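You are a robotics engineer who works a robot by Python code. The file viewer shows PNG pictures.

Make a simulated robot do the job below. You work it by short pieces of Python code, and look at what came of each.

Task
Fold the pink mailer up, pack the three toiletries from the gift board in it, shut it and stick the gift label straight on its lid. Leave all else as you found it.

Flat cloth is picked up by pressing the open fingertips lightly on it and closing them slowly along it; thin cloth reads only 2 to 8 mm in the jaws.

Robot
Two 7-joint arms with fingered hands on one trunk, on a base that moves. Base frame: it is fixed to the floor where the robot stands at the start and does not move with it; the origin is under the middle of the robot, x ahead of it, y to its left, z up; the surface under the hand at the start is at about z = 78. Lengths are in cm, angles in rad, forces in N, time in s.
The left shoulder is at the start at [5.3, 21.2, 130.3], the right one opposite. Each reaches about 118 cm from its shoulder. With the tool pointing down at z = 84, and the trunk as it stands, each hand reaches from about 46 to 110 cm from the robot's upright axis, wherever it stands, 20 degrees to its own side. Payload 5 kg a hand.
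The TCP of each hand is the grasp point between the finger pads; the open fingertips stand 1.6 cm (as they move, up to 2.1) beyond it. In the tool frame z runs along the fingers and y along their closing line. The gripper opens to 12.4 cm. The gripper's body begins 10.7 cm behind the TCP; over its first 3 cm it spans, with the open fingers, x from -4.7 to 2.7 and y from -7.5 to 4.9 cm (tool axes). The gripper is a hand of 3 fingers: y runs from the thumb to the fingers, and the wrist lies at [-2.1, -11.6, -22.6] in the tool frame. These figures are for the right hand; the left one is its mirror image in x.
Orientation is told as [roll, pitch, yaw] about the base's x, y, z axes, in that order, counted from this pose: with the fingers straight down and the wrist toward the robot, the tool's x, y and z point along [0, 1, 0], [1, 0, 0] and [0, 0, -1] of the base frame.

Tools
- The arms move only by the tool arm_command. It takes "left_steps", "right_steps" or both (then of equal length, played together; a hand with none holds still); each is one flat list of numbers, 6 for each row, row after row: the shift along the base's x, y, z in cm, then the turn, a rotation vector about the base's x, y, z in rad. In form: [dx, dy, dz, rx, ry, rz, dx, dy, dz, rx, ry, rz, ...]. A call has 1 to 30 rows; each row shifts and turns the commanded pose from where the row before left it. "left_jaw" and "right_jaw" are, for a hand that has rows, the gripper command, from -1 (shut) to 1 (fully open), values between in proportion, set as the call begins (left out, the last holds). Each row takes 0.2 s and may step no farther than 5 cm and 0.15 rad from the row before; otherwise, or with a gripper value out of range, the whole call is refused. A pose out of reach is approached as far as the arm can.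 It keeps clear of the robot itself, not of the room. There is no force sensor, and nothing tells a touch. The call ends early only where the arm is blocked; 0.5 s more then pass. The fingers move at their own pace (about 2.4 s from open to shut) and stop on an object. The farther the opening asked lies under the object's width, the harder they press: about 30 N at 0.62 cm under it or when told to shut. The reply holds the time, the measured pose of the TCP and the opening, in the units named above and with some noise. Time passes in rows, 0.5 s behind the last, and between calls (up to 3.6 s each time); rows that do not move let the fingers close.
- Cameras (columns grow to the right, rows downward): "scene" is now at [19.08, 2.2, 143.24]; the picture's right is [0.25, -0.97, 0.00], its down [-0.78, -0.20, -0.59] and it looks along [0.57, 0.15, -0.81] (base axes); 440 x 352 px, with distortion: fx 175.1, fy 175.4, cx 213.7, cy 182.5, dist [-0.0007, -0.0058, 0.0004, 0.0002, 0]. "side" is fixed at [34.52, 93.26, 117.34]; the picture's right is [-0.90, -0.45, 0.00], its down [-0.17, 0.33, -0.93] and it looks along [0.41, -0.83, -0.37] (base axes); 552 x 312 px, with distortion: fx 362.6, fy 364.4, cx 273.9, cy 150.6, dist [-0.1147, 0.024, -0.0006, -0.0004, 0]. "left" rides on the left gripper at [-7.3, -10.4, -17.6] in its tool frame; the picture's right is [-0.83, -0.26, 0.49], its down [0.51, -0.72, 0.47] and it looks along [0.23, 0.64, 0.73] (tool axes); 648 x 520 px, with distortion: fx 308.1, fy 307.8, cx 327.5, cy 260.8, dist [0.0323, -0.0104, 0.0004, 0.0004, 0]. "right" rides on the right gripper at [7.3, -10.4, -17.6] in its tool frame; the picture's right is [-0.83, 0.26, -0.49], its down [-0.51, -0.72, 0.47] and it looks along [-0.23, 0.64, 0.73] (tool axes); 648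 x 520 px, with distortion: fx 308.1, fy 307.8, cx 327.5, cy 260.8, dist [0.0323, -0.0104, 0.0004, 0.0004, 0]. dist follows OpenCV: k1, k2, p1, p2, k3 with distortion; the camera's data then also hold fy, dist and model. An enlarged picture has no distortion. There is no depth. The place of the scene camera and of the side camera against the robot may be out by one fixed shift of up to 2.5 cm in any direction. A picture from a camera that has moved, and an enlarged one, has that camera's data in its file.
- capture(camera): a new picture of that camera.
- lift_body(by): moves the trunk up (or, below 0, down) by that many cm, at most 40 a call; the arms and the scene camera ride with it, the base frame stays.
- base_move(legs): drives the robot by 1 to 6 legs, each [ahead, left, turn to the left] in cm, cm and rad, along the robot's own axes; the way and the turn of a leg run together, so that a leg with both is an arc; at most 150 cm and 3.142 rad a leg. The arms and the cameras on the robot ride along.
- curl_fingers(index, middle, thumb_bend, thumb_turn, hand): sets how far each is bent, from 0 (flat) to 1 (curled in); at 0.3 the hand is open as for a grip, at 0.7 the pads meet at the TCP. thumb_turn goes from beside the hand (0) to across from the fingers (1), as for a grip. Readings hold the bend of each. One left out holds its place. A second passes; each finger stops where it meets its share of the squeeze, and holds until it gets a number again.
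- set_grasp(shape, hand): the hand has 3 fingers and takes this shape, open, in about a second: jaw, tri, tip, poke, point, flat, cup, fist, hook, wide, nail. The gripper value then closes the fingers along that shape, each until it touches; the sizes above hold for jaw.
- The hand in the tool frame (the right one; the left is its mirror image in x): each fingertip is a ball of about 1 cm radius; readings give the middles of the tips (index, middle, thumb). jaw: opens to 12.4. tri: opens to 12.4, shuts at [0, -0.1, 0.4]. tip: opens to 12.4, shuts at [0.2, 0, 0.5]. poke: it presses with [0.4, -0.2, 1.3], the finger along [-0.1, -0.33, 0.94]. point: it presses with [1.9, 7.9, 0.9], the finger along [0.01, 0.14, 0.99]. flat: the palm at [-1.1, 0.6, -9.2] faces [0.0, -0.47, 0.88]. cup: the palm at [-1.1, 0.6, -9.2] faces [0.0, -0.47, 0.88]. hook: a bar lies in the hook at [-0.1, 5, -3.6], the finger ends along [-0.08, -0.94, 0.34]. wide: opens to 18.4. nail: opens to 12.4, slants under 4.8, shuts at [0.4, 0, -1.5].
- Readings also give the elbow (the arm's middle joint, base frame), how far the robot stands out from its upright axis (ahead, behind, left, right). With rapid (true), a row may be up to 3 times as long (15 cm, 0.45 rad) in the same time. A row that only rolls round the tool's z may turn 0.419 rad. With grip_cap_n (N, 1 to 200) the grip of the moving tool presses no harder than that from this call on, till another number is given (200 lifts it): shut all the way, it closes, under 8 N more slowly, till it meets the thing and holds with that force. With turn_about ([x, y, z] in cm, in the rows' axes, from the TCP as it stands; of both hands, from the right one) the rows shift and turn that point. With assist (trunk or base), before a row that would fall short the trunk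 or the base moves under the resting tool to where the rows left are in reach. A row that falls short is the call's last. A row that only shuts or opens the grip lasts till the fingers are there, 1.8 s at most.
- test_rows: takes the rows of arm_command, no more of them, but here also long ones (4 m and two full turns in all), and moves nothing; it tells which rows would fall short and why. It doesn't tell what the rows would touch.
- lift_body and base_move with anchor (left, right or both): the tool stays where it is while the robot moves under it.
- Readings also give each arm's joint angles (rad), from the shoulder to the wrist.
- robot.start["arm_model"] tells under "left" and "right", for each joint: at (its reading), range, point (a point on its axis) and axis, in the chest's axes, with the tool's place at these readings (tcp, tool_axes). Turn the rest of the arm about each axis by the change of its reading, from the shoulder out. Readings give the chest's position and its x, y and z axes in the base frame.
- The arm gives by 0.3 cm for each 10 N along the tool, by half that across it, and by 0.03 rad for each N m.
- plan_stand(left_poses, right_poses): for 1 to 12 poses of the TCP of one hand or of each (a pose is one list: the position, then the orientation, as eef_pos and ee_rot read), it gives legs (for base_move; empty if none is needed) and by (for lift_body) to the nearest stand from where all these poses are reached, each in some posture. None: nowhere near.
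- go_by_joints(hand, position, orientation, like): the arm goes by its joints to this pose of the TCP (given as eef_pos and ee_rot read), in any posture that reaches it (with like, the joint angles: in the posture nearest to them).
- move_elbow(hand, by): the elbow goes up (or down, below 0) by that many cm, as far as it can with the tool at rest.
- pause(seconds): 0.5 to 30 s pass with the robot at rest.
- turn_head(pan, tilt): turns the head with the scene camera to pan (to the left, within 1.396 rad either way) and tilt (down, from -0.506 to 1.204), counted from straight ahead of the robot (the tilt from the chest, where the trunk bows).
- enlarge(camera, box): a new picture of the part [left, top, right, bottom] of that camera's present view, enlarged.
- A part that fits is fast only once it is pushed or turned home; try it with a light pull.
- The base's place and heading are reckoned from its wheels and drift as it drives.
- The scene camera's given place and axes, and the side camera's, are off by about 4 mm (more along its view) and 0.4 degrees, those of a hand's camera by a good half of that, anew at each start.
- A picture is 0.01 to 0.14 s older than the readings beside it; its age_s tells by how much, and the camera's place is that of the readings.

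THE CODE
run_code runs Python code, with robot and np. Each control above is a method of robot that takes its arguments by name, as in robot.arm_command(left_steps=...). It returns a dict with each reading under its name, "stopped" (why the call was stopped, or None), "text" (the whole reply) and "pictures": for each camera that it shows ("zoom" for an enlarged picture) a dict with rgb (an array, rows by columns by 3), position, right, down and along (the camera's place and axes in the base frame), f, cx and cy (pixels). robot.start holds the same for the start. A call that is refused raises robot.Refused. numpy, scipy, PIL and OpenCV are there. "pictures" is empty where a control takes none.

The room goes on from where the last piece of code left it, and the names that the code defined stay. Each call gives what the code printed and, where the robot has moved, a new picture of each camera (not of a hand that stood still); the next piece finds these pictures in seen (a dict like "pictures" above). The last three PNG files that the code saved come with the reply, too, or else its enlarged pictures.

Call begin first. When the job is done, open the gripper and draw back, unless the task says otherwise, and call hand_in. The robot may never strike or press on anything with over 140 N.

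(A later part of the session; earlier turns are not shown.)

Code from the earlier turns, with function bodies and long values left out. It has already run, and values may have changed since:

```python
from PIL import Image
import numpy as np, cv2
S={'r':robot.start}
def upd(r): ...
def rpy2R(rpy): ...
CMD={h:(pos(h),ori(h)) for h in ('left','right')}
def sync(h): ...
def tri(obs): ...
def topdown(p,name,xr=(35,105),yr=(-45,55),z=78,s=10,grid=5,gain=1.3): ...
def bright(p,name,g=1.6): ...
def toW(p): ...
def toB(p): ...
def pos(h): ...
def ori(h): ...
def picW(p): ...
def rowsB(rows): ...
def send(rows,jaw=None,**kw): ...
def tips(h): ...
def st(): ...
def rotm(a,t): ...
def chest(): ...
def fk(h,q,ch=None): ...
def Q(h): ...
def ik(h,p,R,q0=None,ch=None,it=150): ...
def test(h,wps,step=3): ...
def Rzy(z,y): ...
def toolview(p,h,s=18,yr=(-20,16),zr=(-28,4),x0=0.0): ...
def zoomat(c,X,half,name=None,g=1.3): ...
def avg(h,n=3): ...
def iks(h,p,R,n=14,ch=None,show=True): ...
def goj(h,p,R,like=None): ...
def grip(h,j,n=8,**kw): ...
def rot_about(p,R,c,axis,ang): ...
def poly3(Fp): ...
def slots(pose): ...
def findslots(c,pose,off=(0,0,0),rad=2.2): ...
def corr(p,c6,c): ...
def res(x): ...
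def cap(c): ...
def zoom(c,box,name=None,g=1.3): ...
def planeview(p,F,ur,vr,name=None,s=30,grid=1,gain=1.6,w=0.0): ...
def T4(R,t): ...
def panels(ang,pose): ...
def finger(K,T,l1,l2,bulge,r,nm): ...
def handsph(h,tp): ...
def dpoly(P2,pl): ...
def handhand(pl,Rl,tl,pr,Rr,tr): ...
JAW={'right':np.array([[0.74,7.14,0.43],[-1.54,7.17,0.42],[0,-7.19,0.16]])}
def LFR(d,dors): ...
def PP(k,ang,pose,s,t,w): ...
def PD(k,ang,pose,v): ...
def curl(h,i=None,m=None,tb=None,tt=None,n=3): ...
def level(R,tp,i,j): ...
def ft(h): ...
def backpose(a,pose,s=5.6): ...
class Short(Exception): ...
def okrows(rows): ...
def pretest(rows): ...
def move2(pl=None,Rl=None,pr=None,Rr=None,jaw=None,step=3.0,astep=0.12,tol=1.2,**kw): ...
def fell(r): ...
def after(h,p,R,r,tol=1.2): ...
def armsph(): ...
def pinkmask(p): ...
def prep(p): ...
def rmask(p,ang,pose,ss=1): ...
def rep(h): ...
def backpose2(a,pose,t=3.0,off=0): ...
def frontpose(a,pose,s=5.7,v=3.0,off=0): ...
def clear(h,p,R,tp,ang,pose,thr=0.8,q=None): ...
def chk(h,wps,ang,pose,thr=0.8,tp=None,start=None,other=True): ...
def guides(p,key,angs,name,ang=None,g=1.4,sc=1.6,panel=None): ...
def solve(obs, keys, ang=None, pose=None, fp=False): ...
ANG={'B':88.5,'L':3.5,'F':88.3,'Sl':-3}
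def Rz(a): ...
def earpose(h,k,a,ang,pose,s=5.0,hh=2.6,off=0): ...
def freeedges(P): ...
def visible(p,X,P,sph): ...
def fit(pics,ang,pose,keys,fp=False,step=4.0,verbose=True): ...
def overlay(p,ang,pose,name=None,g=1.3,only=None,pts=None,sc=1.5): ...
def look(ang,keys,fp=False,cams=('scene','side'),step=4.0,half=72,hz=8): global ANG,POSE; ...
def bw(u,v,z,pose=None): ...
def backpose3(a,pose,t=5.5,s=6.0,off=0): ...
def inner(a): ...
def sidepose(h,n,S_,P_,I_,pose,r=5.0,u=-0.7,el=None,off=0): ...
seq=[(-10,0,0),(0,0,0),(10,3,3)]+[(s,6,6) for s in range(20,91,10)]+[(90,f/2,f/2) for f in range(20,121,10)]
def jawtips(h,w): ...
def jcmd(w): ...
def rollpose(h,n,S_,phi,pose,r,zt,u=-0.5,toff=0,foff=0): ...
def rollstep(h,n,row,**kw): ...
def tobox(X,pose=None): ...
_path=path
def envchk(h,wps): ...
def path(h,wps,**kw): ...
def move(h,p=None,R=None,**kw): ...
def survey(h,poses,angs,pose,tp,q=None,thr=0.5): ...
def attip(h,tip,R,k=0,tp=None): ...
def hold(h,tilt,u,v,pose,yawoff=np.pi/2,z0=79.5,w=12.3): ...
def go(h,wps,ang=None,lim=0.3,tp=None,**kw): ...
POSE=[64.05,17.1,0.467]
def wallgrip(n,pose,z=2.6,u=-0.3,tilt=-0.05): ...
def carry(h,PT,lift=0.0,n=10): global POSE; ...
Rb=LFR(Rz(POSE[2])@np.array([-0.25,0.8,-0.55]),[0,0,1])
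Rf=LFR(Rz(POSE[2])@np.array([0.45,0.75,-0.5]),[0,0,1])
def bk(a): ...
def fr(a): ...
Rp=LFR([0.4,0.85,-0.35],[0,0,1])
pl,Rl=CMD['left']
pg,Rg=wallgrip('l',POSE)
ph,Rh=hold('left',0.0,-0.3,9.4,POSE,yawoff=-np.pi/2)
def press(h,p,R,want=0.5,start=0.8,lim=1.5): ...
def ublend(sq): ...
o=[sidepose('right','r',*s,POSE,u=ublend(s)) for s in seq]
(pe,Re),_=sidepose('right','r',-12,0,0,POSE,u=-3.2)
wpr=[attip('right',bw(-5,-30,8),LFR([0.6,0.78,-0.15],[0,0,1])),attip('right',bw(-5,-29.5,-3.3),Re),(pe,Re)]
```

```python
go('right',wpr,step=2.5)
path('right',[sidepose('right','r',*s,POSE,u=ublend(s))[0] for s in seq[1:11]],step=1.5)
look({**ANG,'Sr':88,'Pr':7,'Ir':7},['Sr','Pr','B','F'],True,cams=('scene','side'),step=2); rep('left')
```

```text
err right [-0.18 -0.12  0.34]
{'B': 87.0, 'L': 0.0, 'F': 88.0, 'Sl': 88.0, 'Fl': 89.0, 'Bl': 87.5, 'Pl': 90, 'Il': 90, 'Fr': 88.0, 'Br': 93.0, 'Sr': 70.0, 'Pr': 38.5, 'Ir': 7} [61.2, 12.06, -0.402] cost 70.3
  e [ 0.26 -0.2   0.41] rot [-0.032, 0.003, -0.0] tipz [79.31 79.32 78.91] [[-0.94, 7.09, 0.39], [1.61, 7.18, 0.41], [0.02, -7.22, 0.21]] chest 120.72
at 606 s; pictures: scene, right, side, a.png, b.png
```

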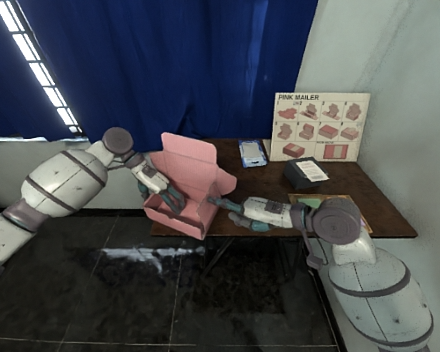

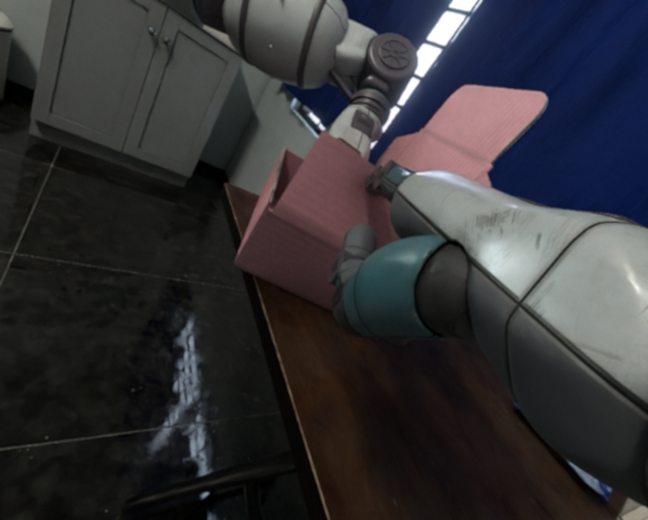

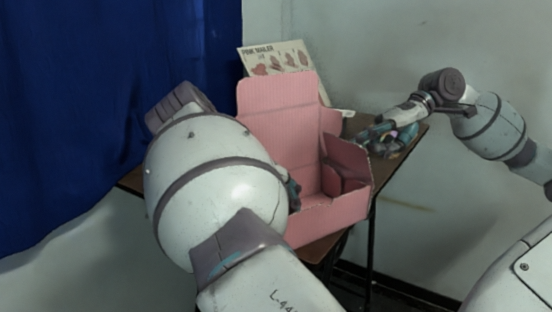

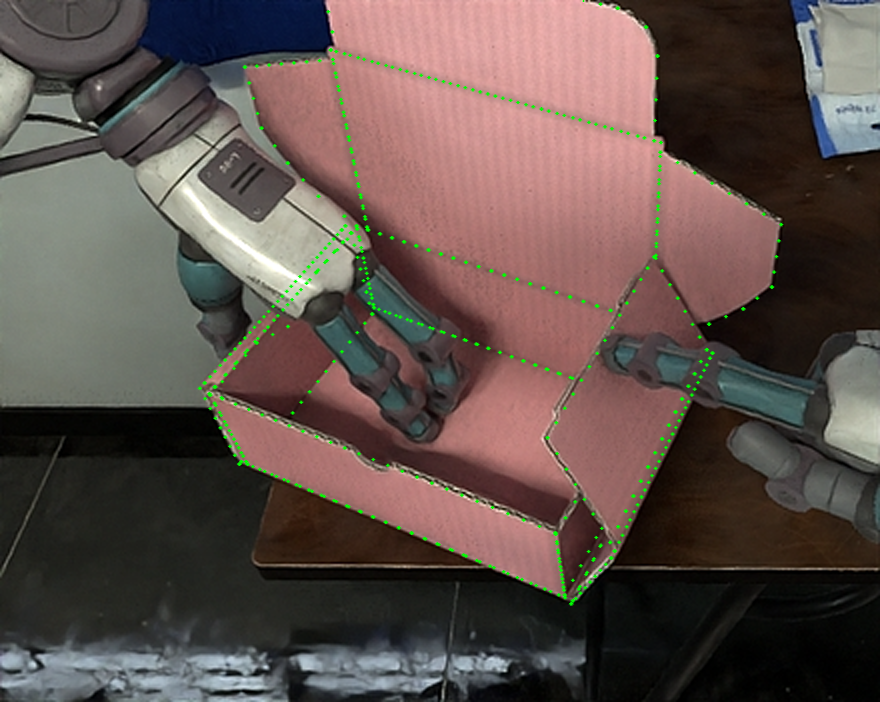

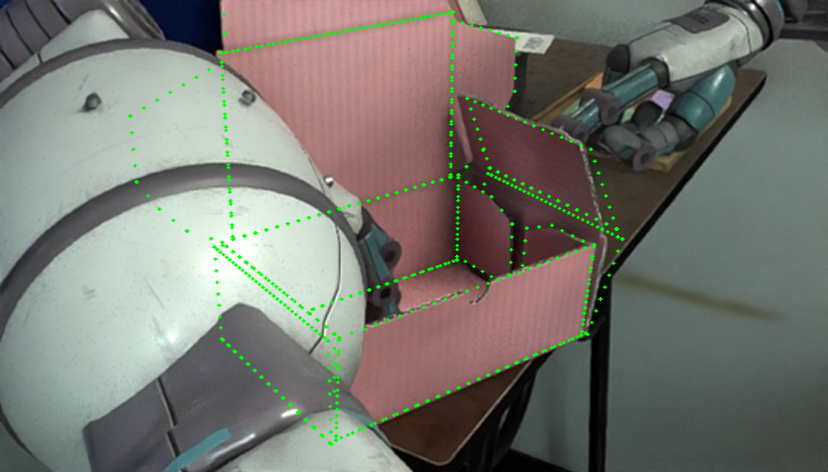

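```python
zoomat('scene',bw(-2,-11,5),22,'a.png',1.5); zoomat('side',bw(0,-11,5),46,'b.png',1.8); zoomat('right',bw(-5,-11,4),70,'c.png',1.8)
st(); print(tobox(tips('left')),tobox(tips('right')[0])); rep('right')
```

```text
left [64.78 20.58 79.42] [ 0.01 -0.04 -1.96] w 11.47 jaw bend [0.3, 0.3, 0.34, 0.97] elb [33.05 52.79 94.37] q [ 1.25  0.77 -0.72  1.67  1.68 -1.6  -1.3 ] 
   tips [[61.19, 14.38, 79.31], [63.51, 13.32, 79.32], [67.56, 27.23, 78.91]]
right [53.24 -6.77 83.72] [-0.   -0.42  1.06] w 6.86 fingers bend [0.0, 1.0, 1.0, 0.93] elb [ 11.52 -43.26  77.2 ] q [ 0.53  0.49 -0.16  2.34  1.07 -1.21 -0.45] 
   tips [[57.3, 2.32, 92.71], [52.7, -10.63, 89.66], [53.1, -4.07, 89.38]]
t 605.3 base [-5.45, 32.61, -0.112] chest [  5.86  -0.01 120.72]
[[-0.92  2.13  1.16]
 [ 1.63  2.06  1.17]
 [-0.09 16.44  0.76]] [  0.23 -10.49  14.56]
  e [0.03 0.02 0.05] rot [-0.001, -0.003, 0.003] tipz [92.71 89.66 89.38] [[0.91, 12.71, -4.18], [-1.44, -0.9, -6.9], [1.43, 4.39, -4.25]] chest 120.72
at 610 s; pictures: a.png, b.png, c.png
```

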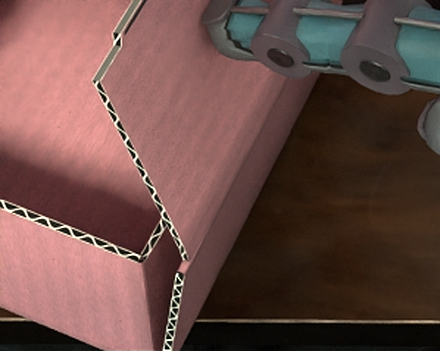

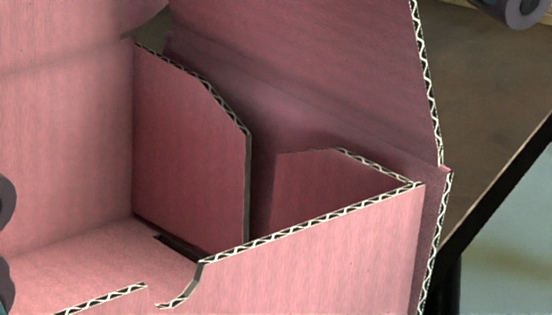

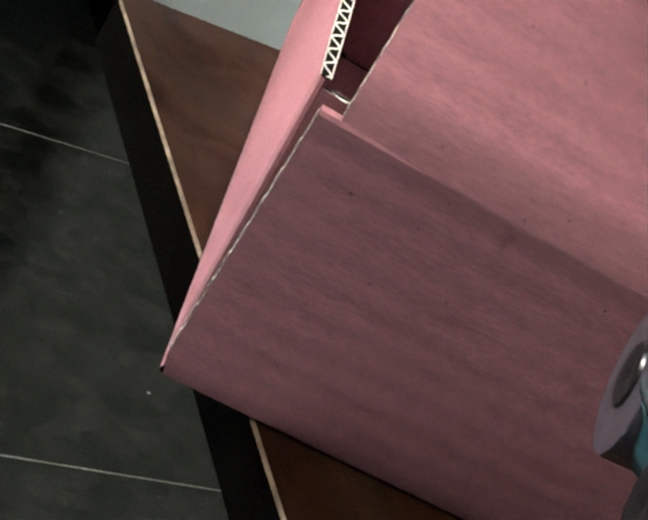

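```python
pr,Rr=CMD['right']; vv=Rz(POSE[2])@np.array([0,1.,0])
move('right',pr-6.5*vv+[0,0,-0.5],Rr,step=1.2); print(ft('right'))
look({**ANG,'Sr':58,'Pr':12,'Ir':12},['Sr','Pr'],True,cams=('scene','side'),step=4)
Rw=LFR(Rz(POSE[2])@np.array([0.05,0.95,-0.3]),[0,0,1])
def sw(a): return attip('right',PP('Sr',{'Sr':a},POSE,5.3,-0.5,-1.25),Rw)
go('right',[attip('right',bw(-0.5,-20,8),Rw),sw(ANG['Sr']-12)],step=1.5)
path('right',[sw(a) for a in range(int(ANG['Sr'])-6,90,6)]+[sw(91)],step=0.8)
look({**ANG,'Sr':88},['Sr','Pr'],True,cams=('scene','side'),step=2); print(ft('right'))
```

```text
[[ 1.71 11.91 -2.95]
 [-1.44 -0.9  -6.9 ]
 [ 1.43  4.39 -4.25]]
{'B': 87.0, 'L': 0.0, 'F': 88.0, 'Sl': 88.0, 'Fl': 89.0, 'Bl': 87.5, 'Pl': 90, 'Il': 90, 'Fr': 88.0, 'Br': 93.0, 'Sr': 62.5, 'Pr': 1.5, 'Ir': 12} [61.24, 12.06, -0.402] cost 63.3
 seg 1 [('mid_prox/table', 0.5), ('mid_dist/table', 0.6)]
err right [-0.16 -0.16  0.53]
{'B': 87.0, 'L': 0.0, 'F': 88.0, 'Sl': 88.0, 'Fl': 89.0, 'Bl': 87.5, 'Pl': 90, 'Il': 90, 'Fr': 88.0, 'Br': 93.0, 'Sr': 87.0, 'Pr': 9.0, 'Ir': 12} [61.24, 12.06, -0.402] cost 62.3
[[ 1.64 11.46 -2.53]
 [-1.38 -0.84 -7.01]
 [ 1.43  4.39 -4.25]]
at 622 s; pictures: scene, right, side, a.png, b.png
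```

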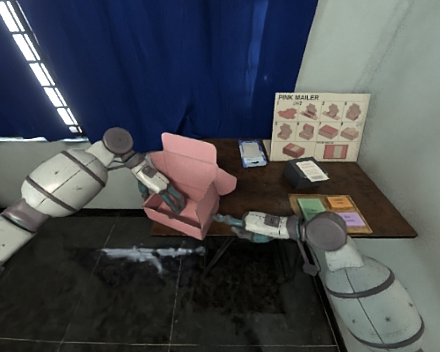

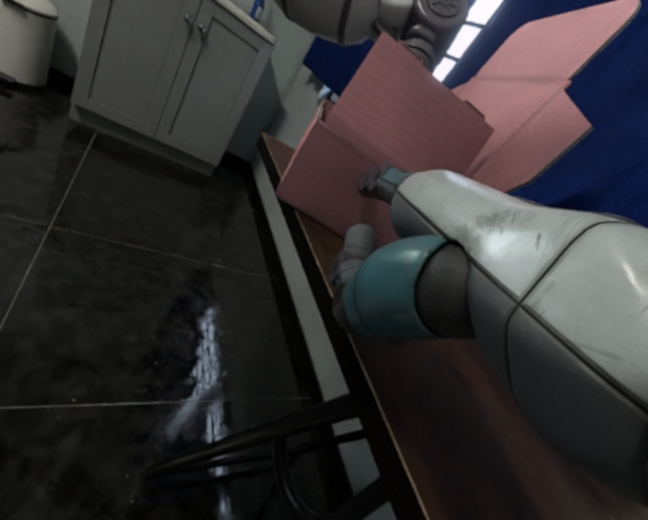

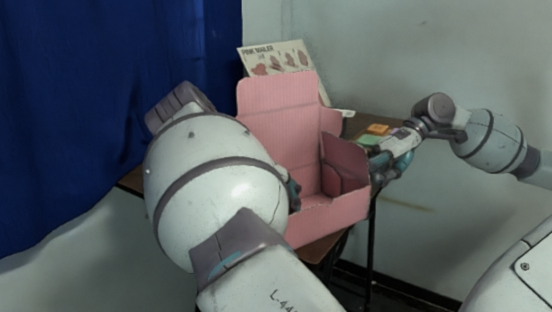

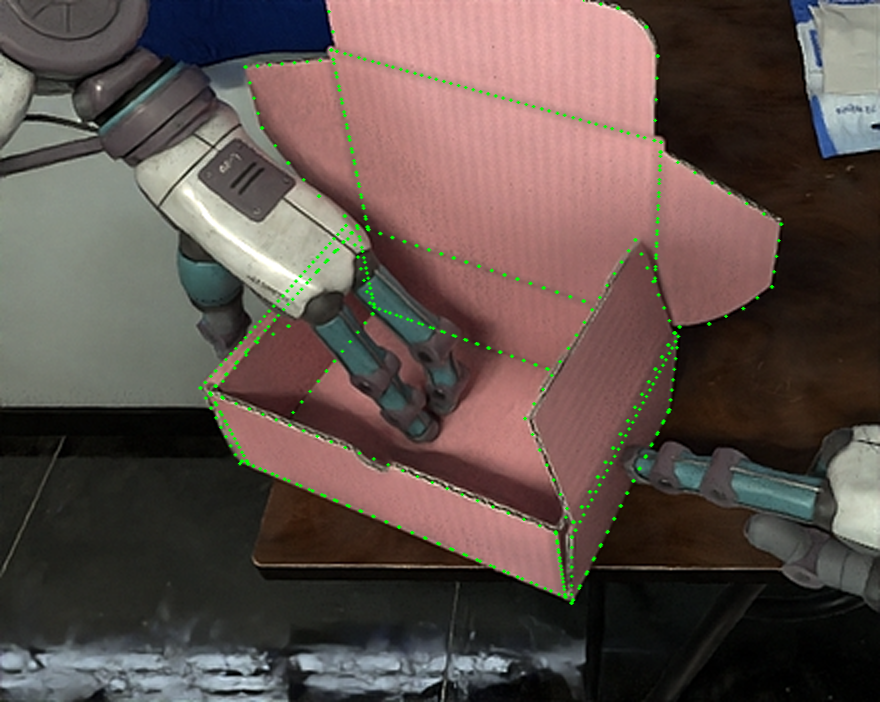

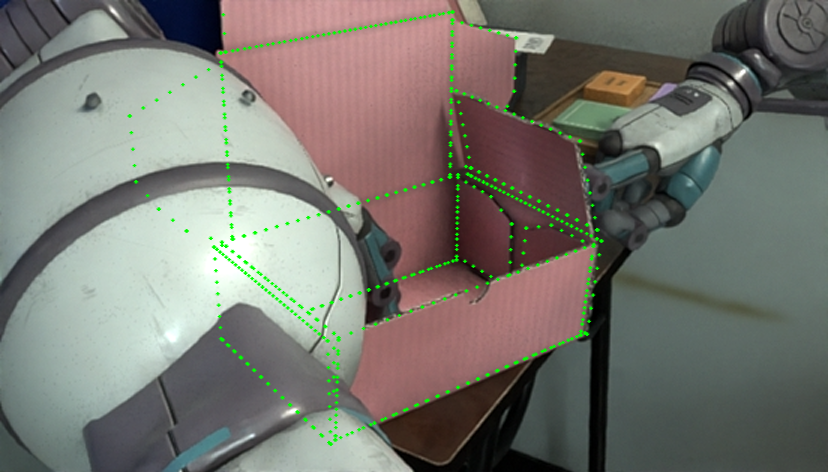

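```python
TPO={'right':np.array([[1.65,11.85,-2.95],[-1.44,-0.9,-6.9],[1.43,4.39,-4.25]])}
path('right',[sw(a) for a in(84,76,68,58)]+[attip('right',bw(-0.5,-18.5,8),Rw)],step=1.2)
look({**ANG,'Sr':68,'Pr':9,'Ir':10},['Sr','Pr'],False,cams=('scene','side'),step=2)
s0,f0=ANG['Sr'],ANG['Pr']+ANG['Ir']
sq2=[(s0+(90-s0)*t,(f0+6*t)/2,(f0+6*t)/2) for t in np.linspace(0,1,5)]+[(90,f/2,f/2) for f in range(35,126,10)]
go('right',[sidepose('right','r',*sq2[0],POSE,r=4.6,off=1.5)[0]],step=1.5)
path('right',[sidepose('right','r',*s,POSE,r=4.6)[0] for s in sq2[:10]],step=1.2)
z=zoomat('scene',bw(0,-7,5),37); overlay(z,{**ANG,'Sr':90,'Pr':37,'Ir':37},POSE,'c.png',sc=2,pts=tips('right')); print(ft('right'))
```

```text
{'B': 87.0, 'L': 0.0, 'F': 88.0, 'Sl': 88.0, 'Fl': 89.0, 'Bl': 87.5, 'Pl': 90, 'Il': 90, 'Fr': 88.0, 'Br': 93.0, 'Sr': 65.0, 'Pr': 6.0, 'Ir': 10} [61.24, 12.06, -0.402] cost 67.6
err right [-0.07  0.1   0.41]
[[ 1.75 11.8  -2.88]
 [-1.38 -0.84 -7.01]
 [ 1.43  4.39 -4.25]]
at 635 s; pictures: scene, right, side, a.png, b.png, c.png
```

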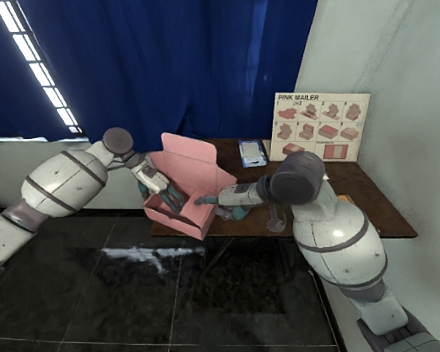

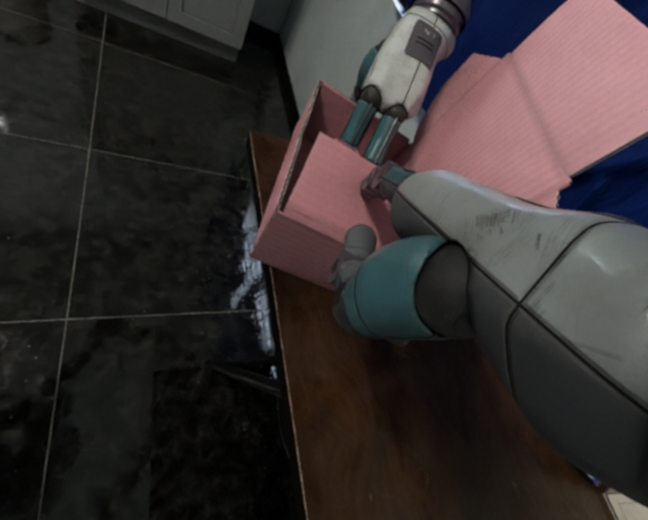

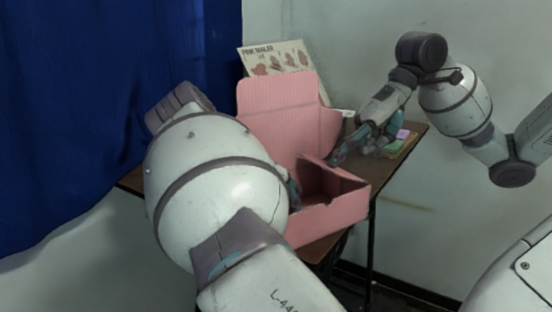

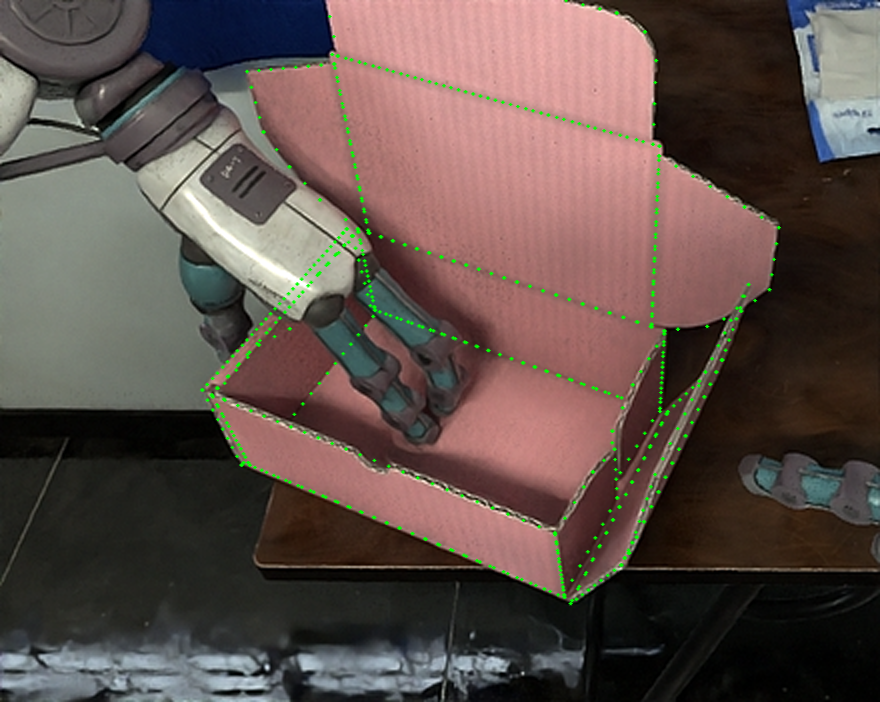

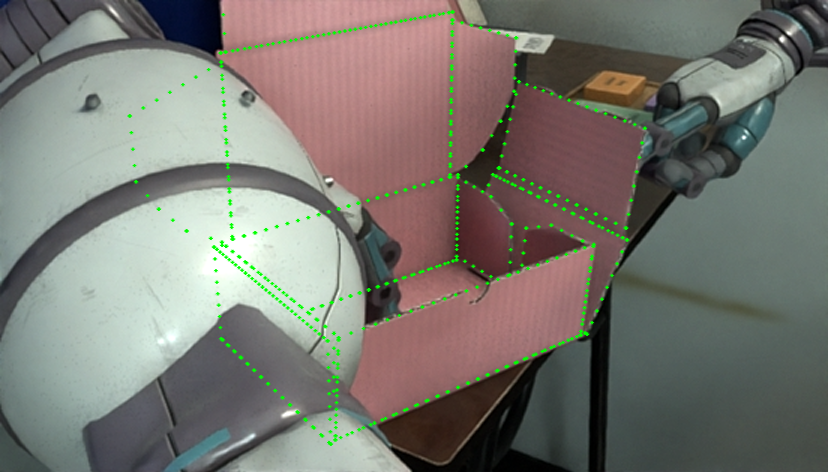

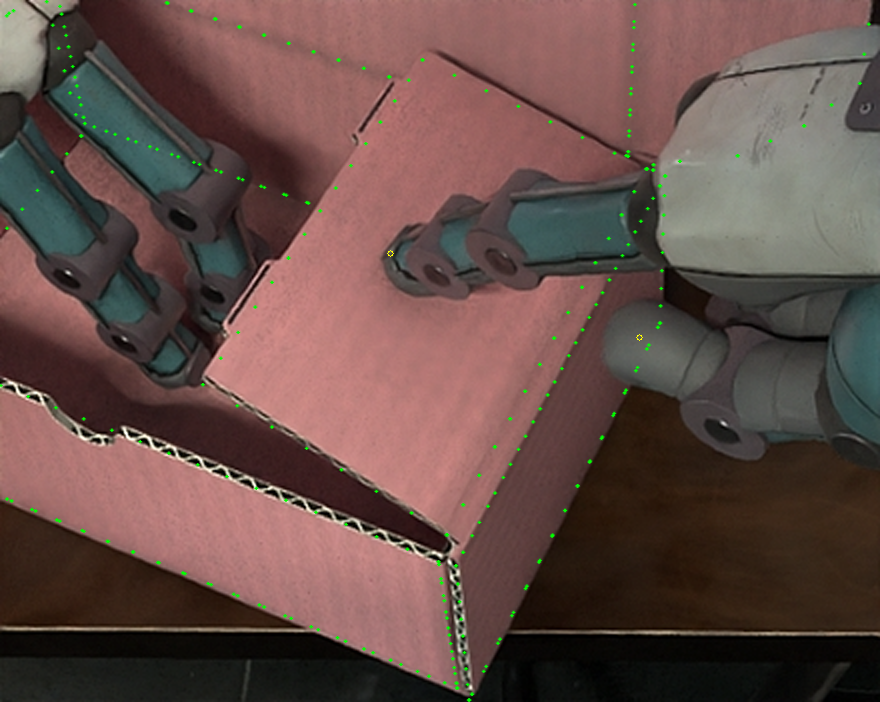

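```python
path('right',[sidepose('right','r',*s,POSE,r=4.6)[0] for s in sq2[10:]],step=1.2)
z=zoomat('scene',bw(0,-7,5),37); a1=overlay(z,{**ANG,'Sr':90,'Pr':62,'Ir':62},POSE,None,sc=2,pts=tips('right')); print(ft('right'))
pr,Rr=CMD['right']
path('right',[(pr-0.3*vv+[0,0,2.5],Rr),(pr-1*vv+[0,0,8],Rotate:=rotm(Rz(POSE[2])@np.array([1.,0,0]),0.2)@Rr)],step=1.2)
pr,Rr=CMD['right']; move('right',pr-3*vv+[0,0,3],Rr)
TPO={}
upd(robot.set_grasp(shape='jaw',hand='right')); upd(robot.pause(seconds=2))
look({**ANG,'Sr':68,'Pr':35,'Ir':48},['Sr','Pr','Ir','B','F'],True,cams=('scene','side'),step=4); Image.fromarray(a1).save('c.png'); st()
```

```text
[[ 1.4  11.81 -2.89]
 [-1.38 -0.84 -7.01]
 [ 1.43  4.39 -4.25]]
{'B': 87.0, 'L': 0.0, 'F': 88.0, 'Sl': 88.0, 'Fl': 89.0, 'Bl': 87.5, 'Pl': 90, 'Il': 90, 'Fr': 88.0, 'Br': 93.0, 'Sr': 68, 'Pr': 57.5, 'Ir': 17.5} [61.24, 12.06, -0.402] cost 60.1
left [64.6  20.44 79.59] [ 0.01 -0.04 -1.96] w 11.57 jaw bend [0.3, 0.3, 0.34, 0.97] elb [33.33 52.77 94.34] q [ 1.25  0.77 -0.72  1.67  1.68 -1.6  -1.3 ] 
   tips [[61.02, 14.23, 79.48], [63.39, 13.19, 79.31], [67.37, 27.09, 79.08]]
right [50.73 -7.4  96.7 ] [0.04 0.17 0.94] w 11.72 jaw bend [0.31, 0.3, 0.34, 0.97] elb [ 37.47 -50.8   96.81] q [ 1.37  0.72 -0.7   2.37  1.24 -1.71  0.38] 
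   tips [[53.94, -1.4, 95.08], [56.15, -2.71, 94.96], [46.5, -13.14, 97.75]]
t 645.8 base [-5.45, 32.6, -0.112] chest [  5.93  -0.04 120.71]
at 647 s; pictures: scene, right, side, a.png, b.png, c.png
```

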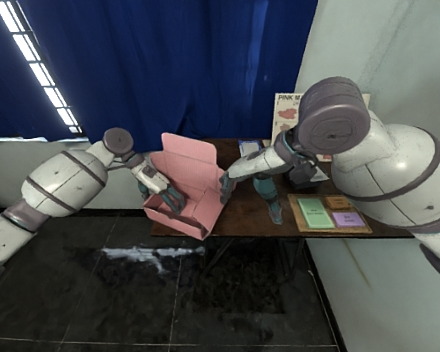

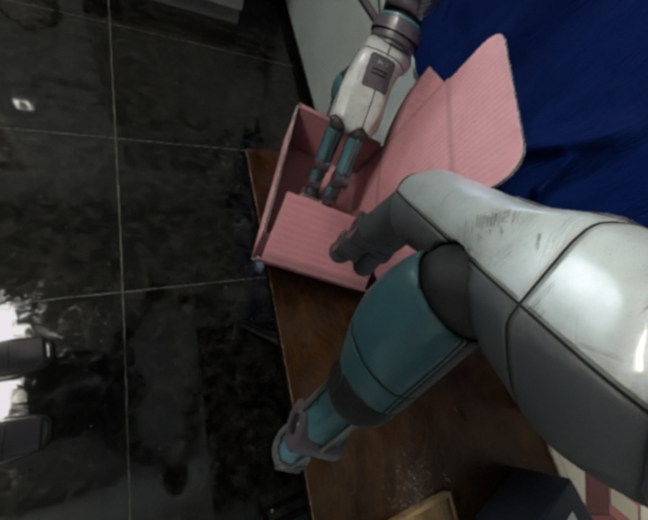

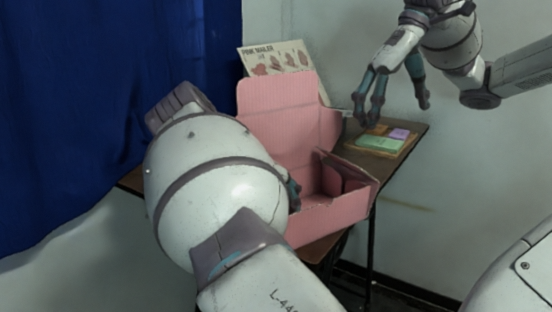

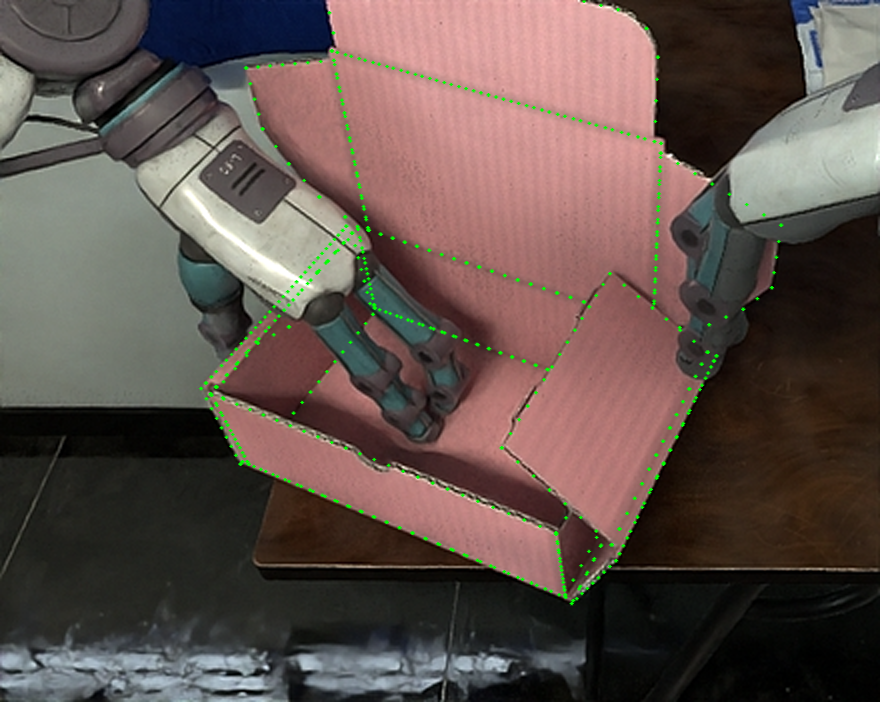

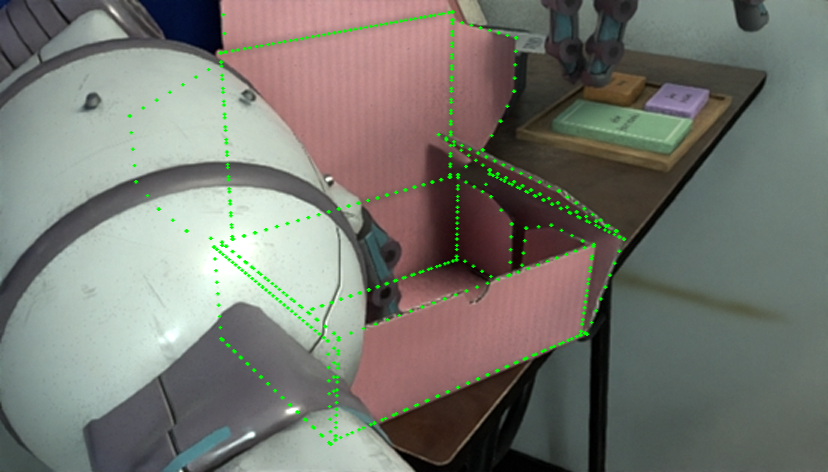

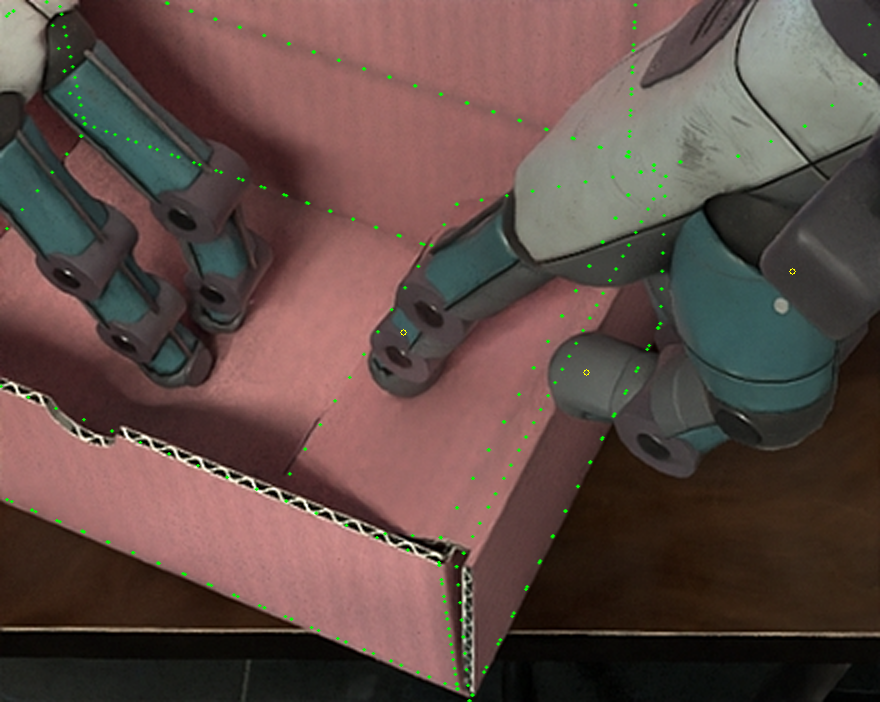

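```python
schedR=[(68,78,5.6,5.6,1.5,2.0),(78,80,5.6,5.6,0,1.2),(88,82,5.6,5.4,0,0.3),(88,95,5.6,5.2,0,0),(88,108,5.7,4.9,0,0),(88,120,5.7,4.4,0,0),(88,130,5.8,3.9,0,0),(88,140,5.8,3.3,0,0),(88,150,5.9,2.7,0,0),(89,158,5.9,2.2,0,0)]
q=Q('right')
for row in schedR[::3]:
    (p,R),w,an=rollpose('right','r',row[0],row[1],POSE,row[2],row[3],toff=row[4],foff=row[5]); q,e=ik('right',p,R,q)
    print(row[:2],'w %.1f'%w,round(e,1),clear('right',p,R,jawtips('right',w),{**ANG,**an},POSE,0.3,q=q),handhand(pos('left'),ori('left'),ft('left'),p,R,jawtips('right',w)))
(p,R),w,an=rollpose('right','r',68,78,POSE,5.6,5.6,toff=1.5,foff=2.0)
go('right',[(p-3*vv+[0,0,6],R),(p,R)],tp=jawtips('right',w),jaw=jcmd(w),step=2,grip_cap_n=15)
for row in schedR[1:]: an=rollstep('right','r',row); print(row[:2],S['r']['right_gripper_width'],pos('right')-CMD['right'][0])
z=zoomat('scene',bw(0,-8,4),30); overlay(z,{**ANG,**an},POSE,'a.png',sc=2,pts=tips('right')); print(tobox(tips('right')))
zoomat('side',bw(0,-9,3),46,'b.png',1.8);
```

```text
(68, 78) w 8.2 0.0  ('mid_prox', 'mid_tip', np.float64(11.1))
(88, 95) w 6.1 0.0 mid_tip/Ir -0.0; idx_tip/Ir 0.0; thb_tip/Sr 0.2; ('mid_prox', 'mid_tip', np.float64(4.6))
(88, 130) w 5.1 0.0 mid_tip/Ir -0.0; idx_tip/Ir 0.0; thb_tip/Sr 0.2; ('mid_prox', 'mid_dist', np.float64(3.3))
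(89, 158) w 3.2 0.0 mid_tip/Ir 0.0; idx_tip/Ir 0.0; thb_tip/Sr 0.2; thb_dist/Sr 0.3; ('mid_prox', 'mid_prox', np.float64(3.1))
err right [-0.14 -0.32  0.28]
(78, 80) 6.45 [-0.23 -0.11  0.16]
(88, 82) 6.49 [-0.15 -0.07  0.13]
(88, 95) 4.99 [-0.1  -0.05  0.28]
(88, 108) 5.8 [-0.08 -0.18  0.24]
(88, 120) 5.33 [-0.06 -0.19  0.23]
(88, 130) 5.1 [-0.2  -0.15  0.22]
err right [-0.1  -0.21  0.35]
(88, 140) 4.46 [-0.1  -0.21  0.35]
(88, 150) 3.84 [-0.14 -0.15  0.28]
(89, 158) 3.31 [-0.14 -0.01  0.23]
[[ -1.46  -6.98   2.47]
 [  0.9   -6.86   2.69]
 [ -0.64 -12.06   2.51]]
at 664 s; pictures: scene, right, side, a.png, b.png
```

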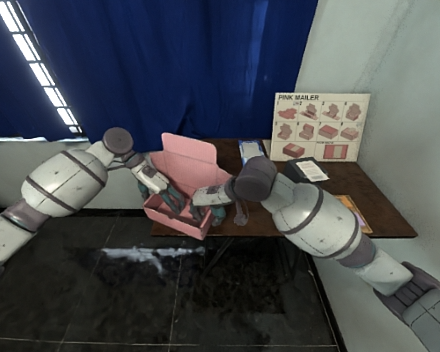

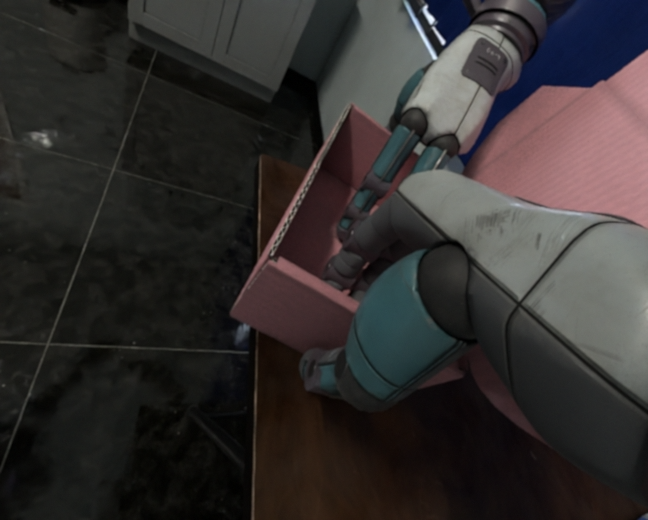

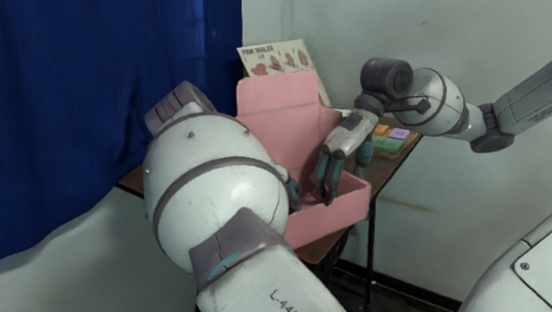

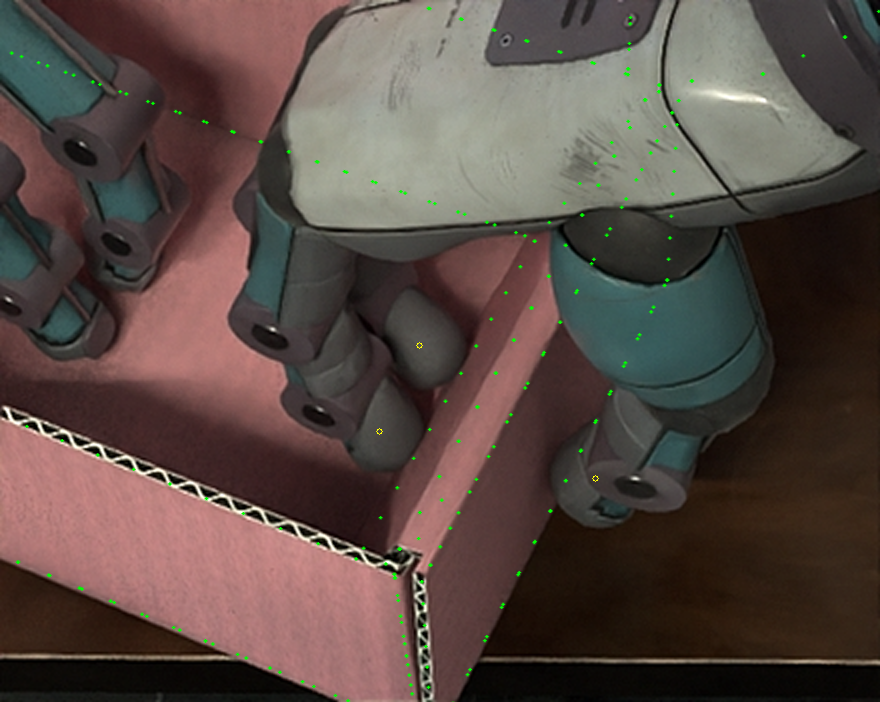

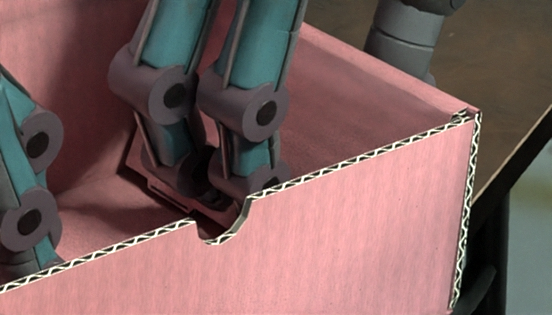

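```python
pr,Rr=CMD['right']
move('right',pr-0.25*vv+[0,0,-0.35],Rr,jaw=jcmd(2.6),step=0.3,pre=False); print(S['r']['right_gripper_width'])
move('right',pr-0.6*vv+[0,0,-0.35],Rr,jaw=-1,grip_cap_n=200,step=0.15,pre=False); grip('right',-1,5)
print(S['r']['right_gripper_width'],tobox(tips('right'))); rep('right')
zoomat('side',bw(0,-9,3),46,'c.png',1.8);
if S['r']['right_gripper_width']<1.1:
    grip('right',jcmd(4.0),6); pr,Rr=CMD['right']; move('right',pr-0.3*vv+[0,0,10],Rr,step=1.5)
    zoomat('side',bw(0,-9,3),46,'a.png',1.8); zoomat('scene',bw(0,-8,4),30,'b.png')
```

```text
2.96
1.2 [[ -1.28  -9.09   2.18]
 [  1.04  -8.97   2.16]
 [ -0.52 -11.4    2.35]]
  e [-0.05 -0.25  0.23] rot [-0.01, -0.002, -0.0] tipz [80.33 80.31 80.5 ] [[0.83, 1.25, 0.4], [-1.49, 1.37, 0.44], [0.07, -1.05, 0.17]] chest 120.7
at 670 s; pictures: scene, right, side, c.png
```

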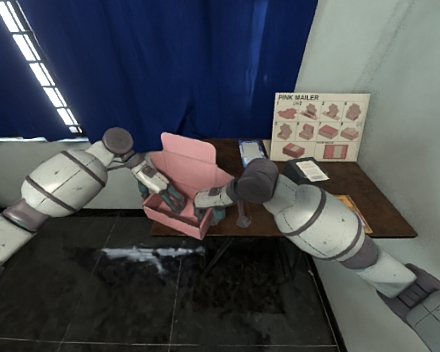

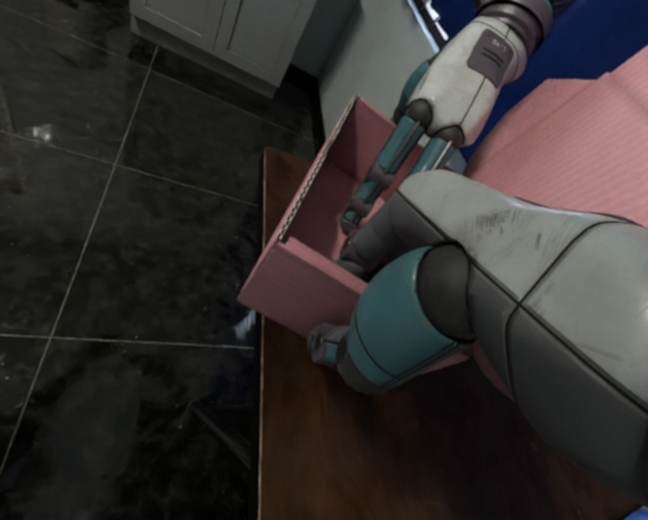

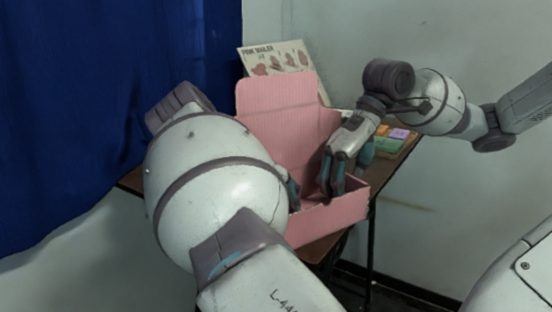

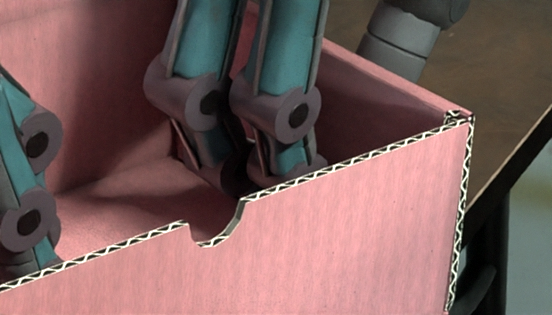

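```python
grip('right',-1,3); print(S['r']['right_gripper_width'])
grip('right',jcmd(4.0),6); pr,Rr=CMD['right']; move('right',pr-0.3*vv+[0,0,10],Rr,step=1.5)
zoomat('side',bw(1,-9,2),46,'a.png',2.0); zoomat('scene',bw(0,0,4),55,'b.png'); zoomat('right',bw(-2,2,3),130,'c.png',1.8);
```

```text
1.25
at 679 s; pictures: scene, right, side, a.png, b.png, c.png
```

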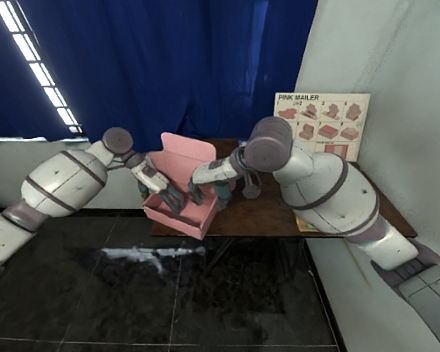

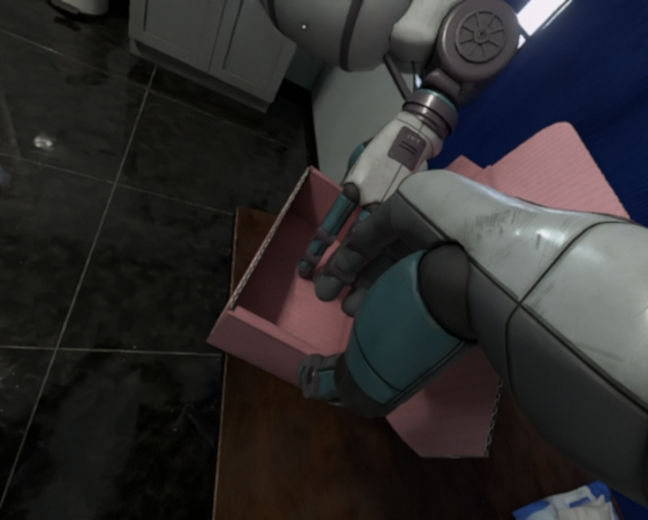

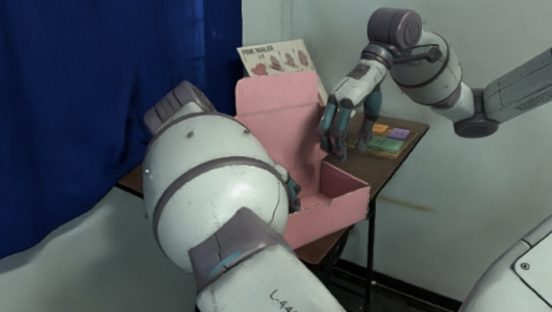

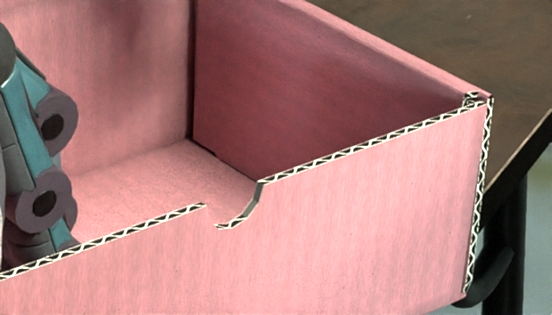

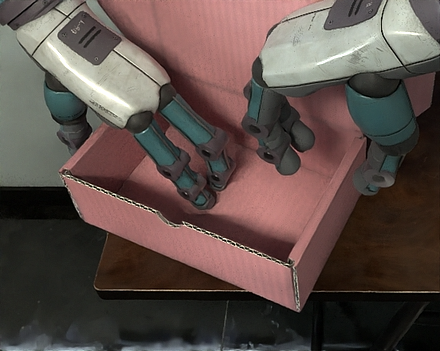

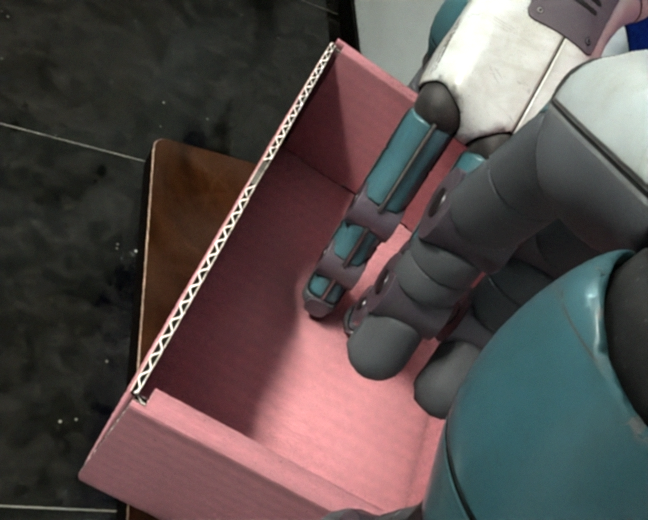

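```python
ANG.update(Sr=89,Pr=90,Ir=90)
pr,Rr=CMD['right']
go('right',[(pr-4*vv+[0,0,3],Rr),([60,-24,96],rpy2R([0,-0.1,0.3]))],step=2.5); print(toW(S['r']['right_elbow']),S['r']['stands out'])
pl,Rl=CMD['left']; _path('left',[(pl+[0,0,1.8],Rl)],step=1)
look(ANG,['B','F'],True,cams=('scene',),step=1)
pg,Rg=wallgrip('l',POSE,z=2.8); go('left',[(pg,Rg)],step=1,jaw=jcmd(4),lim=0.1); grip('left',jcmd(4),5)
grip('left',-1,7,grip_cap_n=18); print(S['r']['left_gripper_width'])
carry('left',[68,4,0.03],lift=0.1,n=14)
look(ANG,['B','L','F'],True,cams=('scene','right'),step=2); st()
```

```text
seg 1 [('mid_dist/Dr', 0.6), ('elbow/wall', 0.9)]
REFUSED right elbow wall 2.1 at [ 59.31 -20.71  95.64]
Traceback (most recent call last):
  File "code90", line 4, in <module>
    go('right',[(pr-4*vv+[0,0,3],Rr),([60,-24,96],rpy2R([0,-0.1,0.3]))],step=2.5); print(toW(S['r']['right_elbow']),S['r']['stands out'])
    ~~^^^^^^^^^^^^^^^^^^^^^^^^^^^^^^^^^^^^^^^^^^^^^^^^^^^^^^^^^^^^^^^^^^^^^^^^^^^
  File "code71", line 6, in go
    return path(h,wps,**kw)
  File "code67", line 21, in path
    envchk(h,wps); return _path(h,wps,**kw)
    ~~~~~~^^^^^^^
  File "code67", line 17, in envchk
    if (d<lim).any(): i=np.argmin(d-lim); print('REFUSED',h,names[i],k,round(d[i],1),'at',pp); raise Short()
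                                                                                               ^^^^^^^^^^^^^
Short
at 679 s; pictures: none, as the robot has not moved
```

```python
def tuck(h,by=-8):
    c=CMD[h]; upd(robot.move_elbow(hand=h,by=by)); 
    if np.linalg.norm(pos(h)-c[0])>0.6: print('tool moved',pos(h)-c[0]); sync(h)
    print('elbow',toW(S['r'][h+'_elbow']),Q(h))
pr,Rr=CMD['right']
go('right',[(pr-4*vv+[0,0,2],Rr)],step=2.5); tuck('right',-10)
go('right',[([56,-12,94],rpy2R([0,-0.2,0.7])),([61,-24,96],rpy2R([0,-0.25,0.2]))],step=2.5); print(toW(S['r']['right_elbow']),S['r']['stands out'])
pl,Rl=CMD['left']; _path('left',[(pl+[0,0,1.8],Rl)],step=1)
look(ANG,['B','F'],True,cams=('scene',),step=1)
pg,Rg=wallgrip('l',POSE,z=2.8); go('left',[(pg,Rg)],step=1,jaw=jcmd(4),lim=0.1); grip('left',jcmd(4),5)
grip('left',-1,7,grip_cap_n=18); print(S['r']['left_gripper_width'])
carry('left',[68,4,0.03],lift=0.1,n=14)
look(ANG,['B','L','F'],True,cams=('scene','right'),step=2); st()
```

```text
err right [-0.36 -0.01  0.24]
elbow [ 32.83 -35.15  81.61] [ 1.04  0.33 -0.41  2.28  0.97 -1.81 -0.13]
[ 22.06 -45.69  80.86] [77.8, 27.4, 62.5, 54.3]
{'B': 87.0, 'L': 0.0, 'F': 88.0, 'Sl': 88.0, 'Fl': 89.0, 'Bl': 87.5, 'Pl': 90, 'Il': 90, 'Fr': 88.0, 'Br': 93.0, 'Sr': 89, 'Pr': 90, 'Ir': 90} [61.32, 12.22, -0.408] cost 39.0
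0.71
{'B': 87.0, 'L': -0.2, 'F': 89.5, 'Sl': 88.0, 'Fl': 89.0, 'Bl': 87.5, 'Pl': 90, 'Il': 90, 'Fr': 88.0, 'Br': 93.0, 'Sr': 89, 'Pr': 90, 'Ir': 90} [68.0, 3.84, 0.032] cost 113.6
left [67.43 14.29 80.85] [ 0.05 -0.   -1.54] w 0.56 jaw bend [0.7, 0.7, 0.66, 1.0] elb [33.41 51.48 92.97] q [ 1.22  0.73 -0.71  1.8   1.44 -1.38 -0.83] 
   tips [[66.54, 13.32, 80.34], [68.95, 13.36, 80.59], [67.4, 15.81, 80.53]]
right [ 61.07 -24.17  96.33] [-0.   -0.25  0.2 ] w 4.01 jaw bend [0.57, 0.57, 0.57, 1.0] elb [ 22.16 -45.49  80.8 ] q [ 0.79  0.54  0.01  2.44  0.58 -1.68  0.29] 
   tips [[63.8, -22.68, 96.55], [64.23, -25.13, 96.62], [58.24, -24.79, 95.25]]
t 697.7 base [-5.45, 32.6, -0.112] chest [  5.95   0.07 120.73]
at 698 s; pictures: scene, right, left, side, a.png, b.png
```

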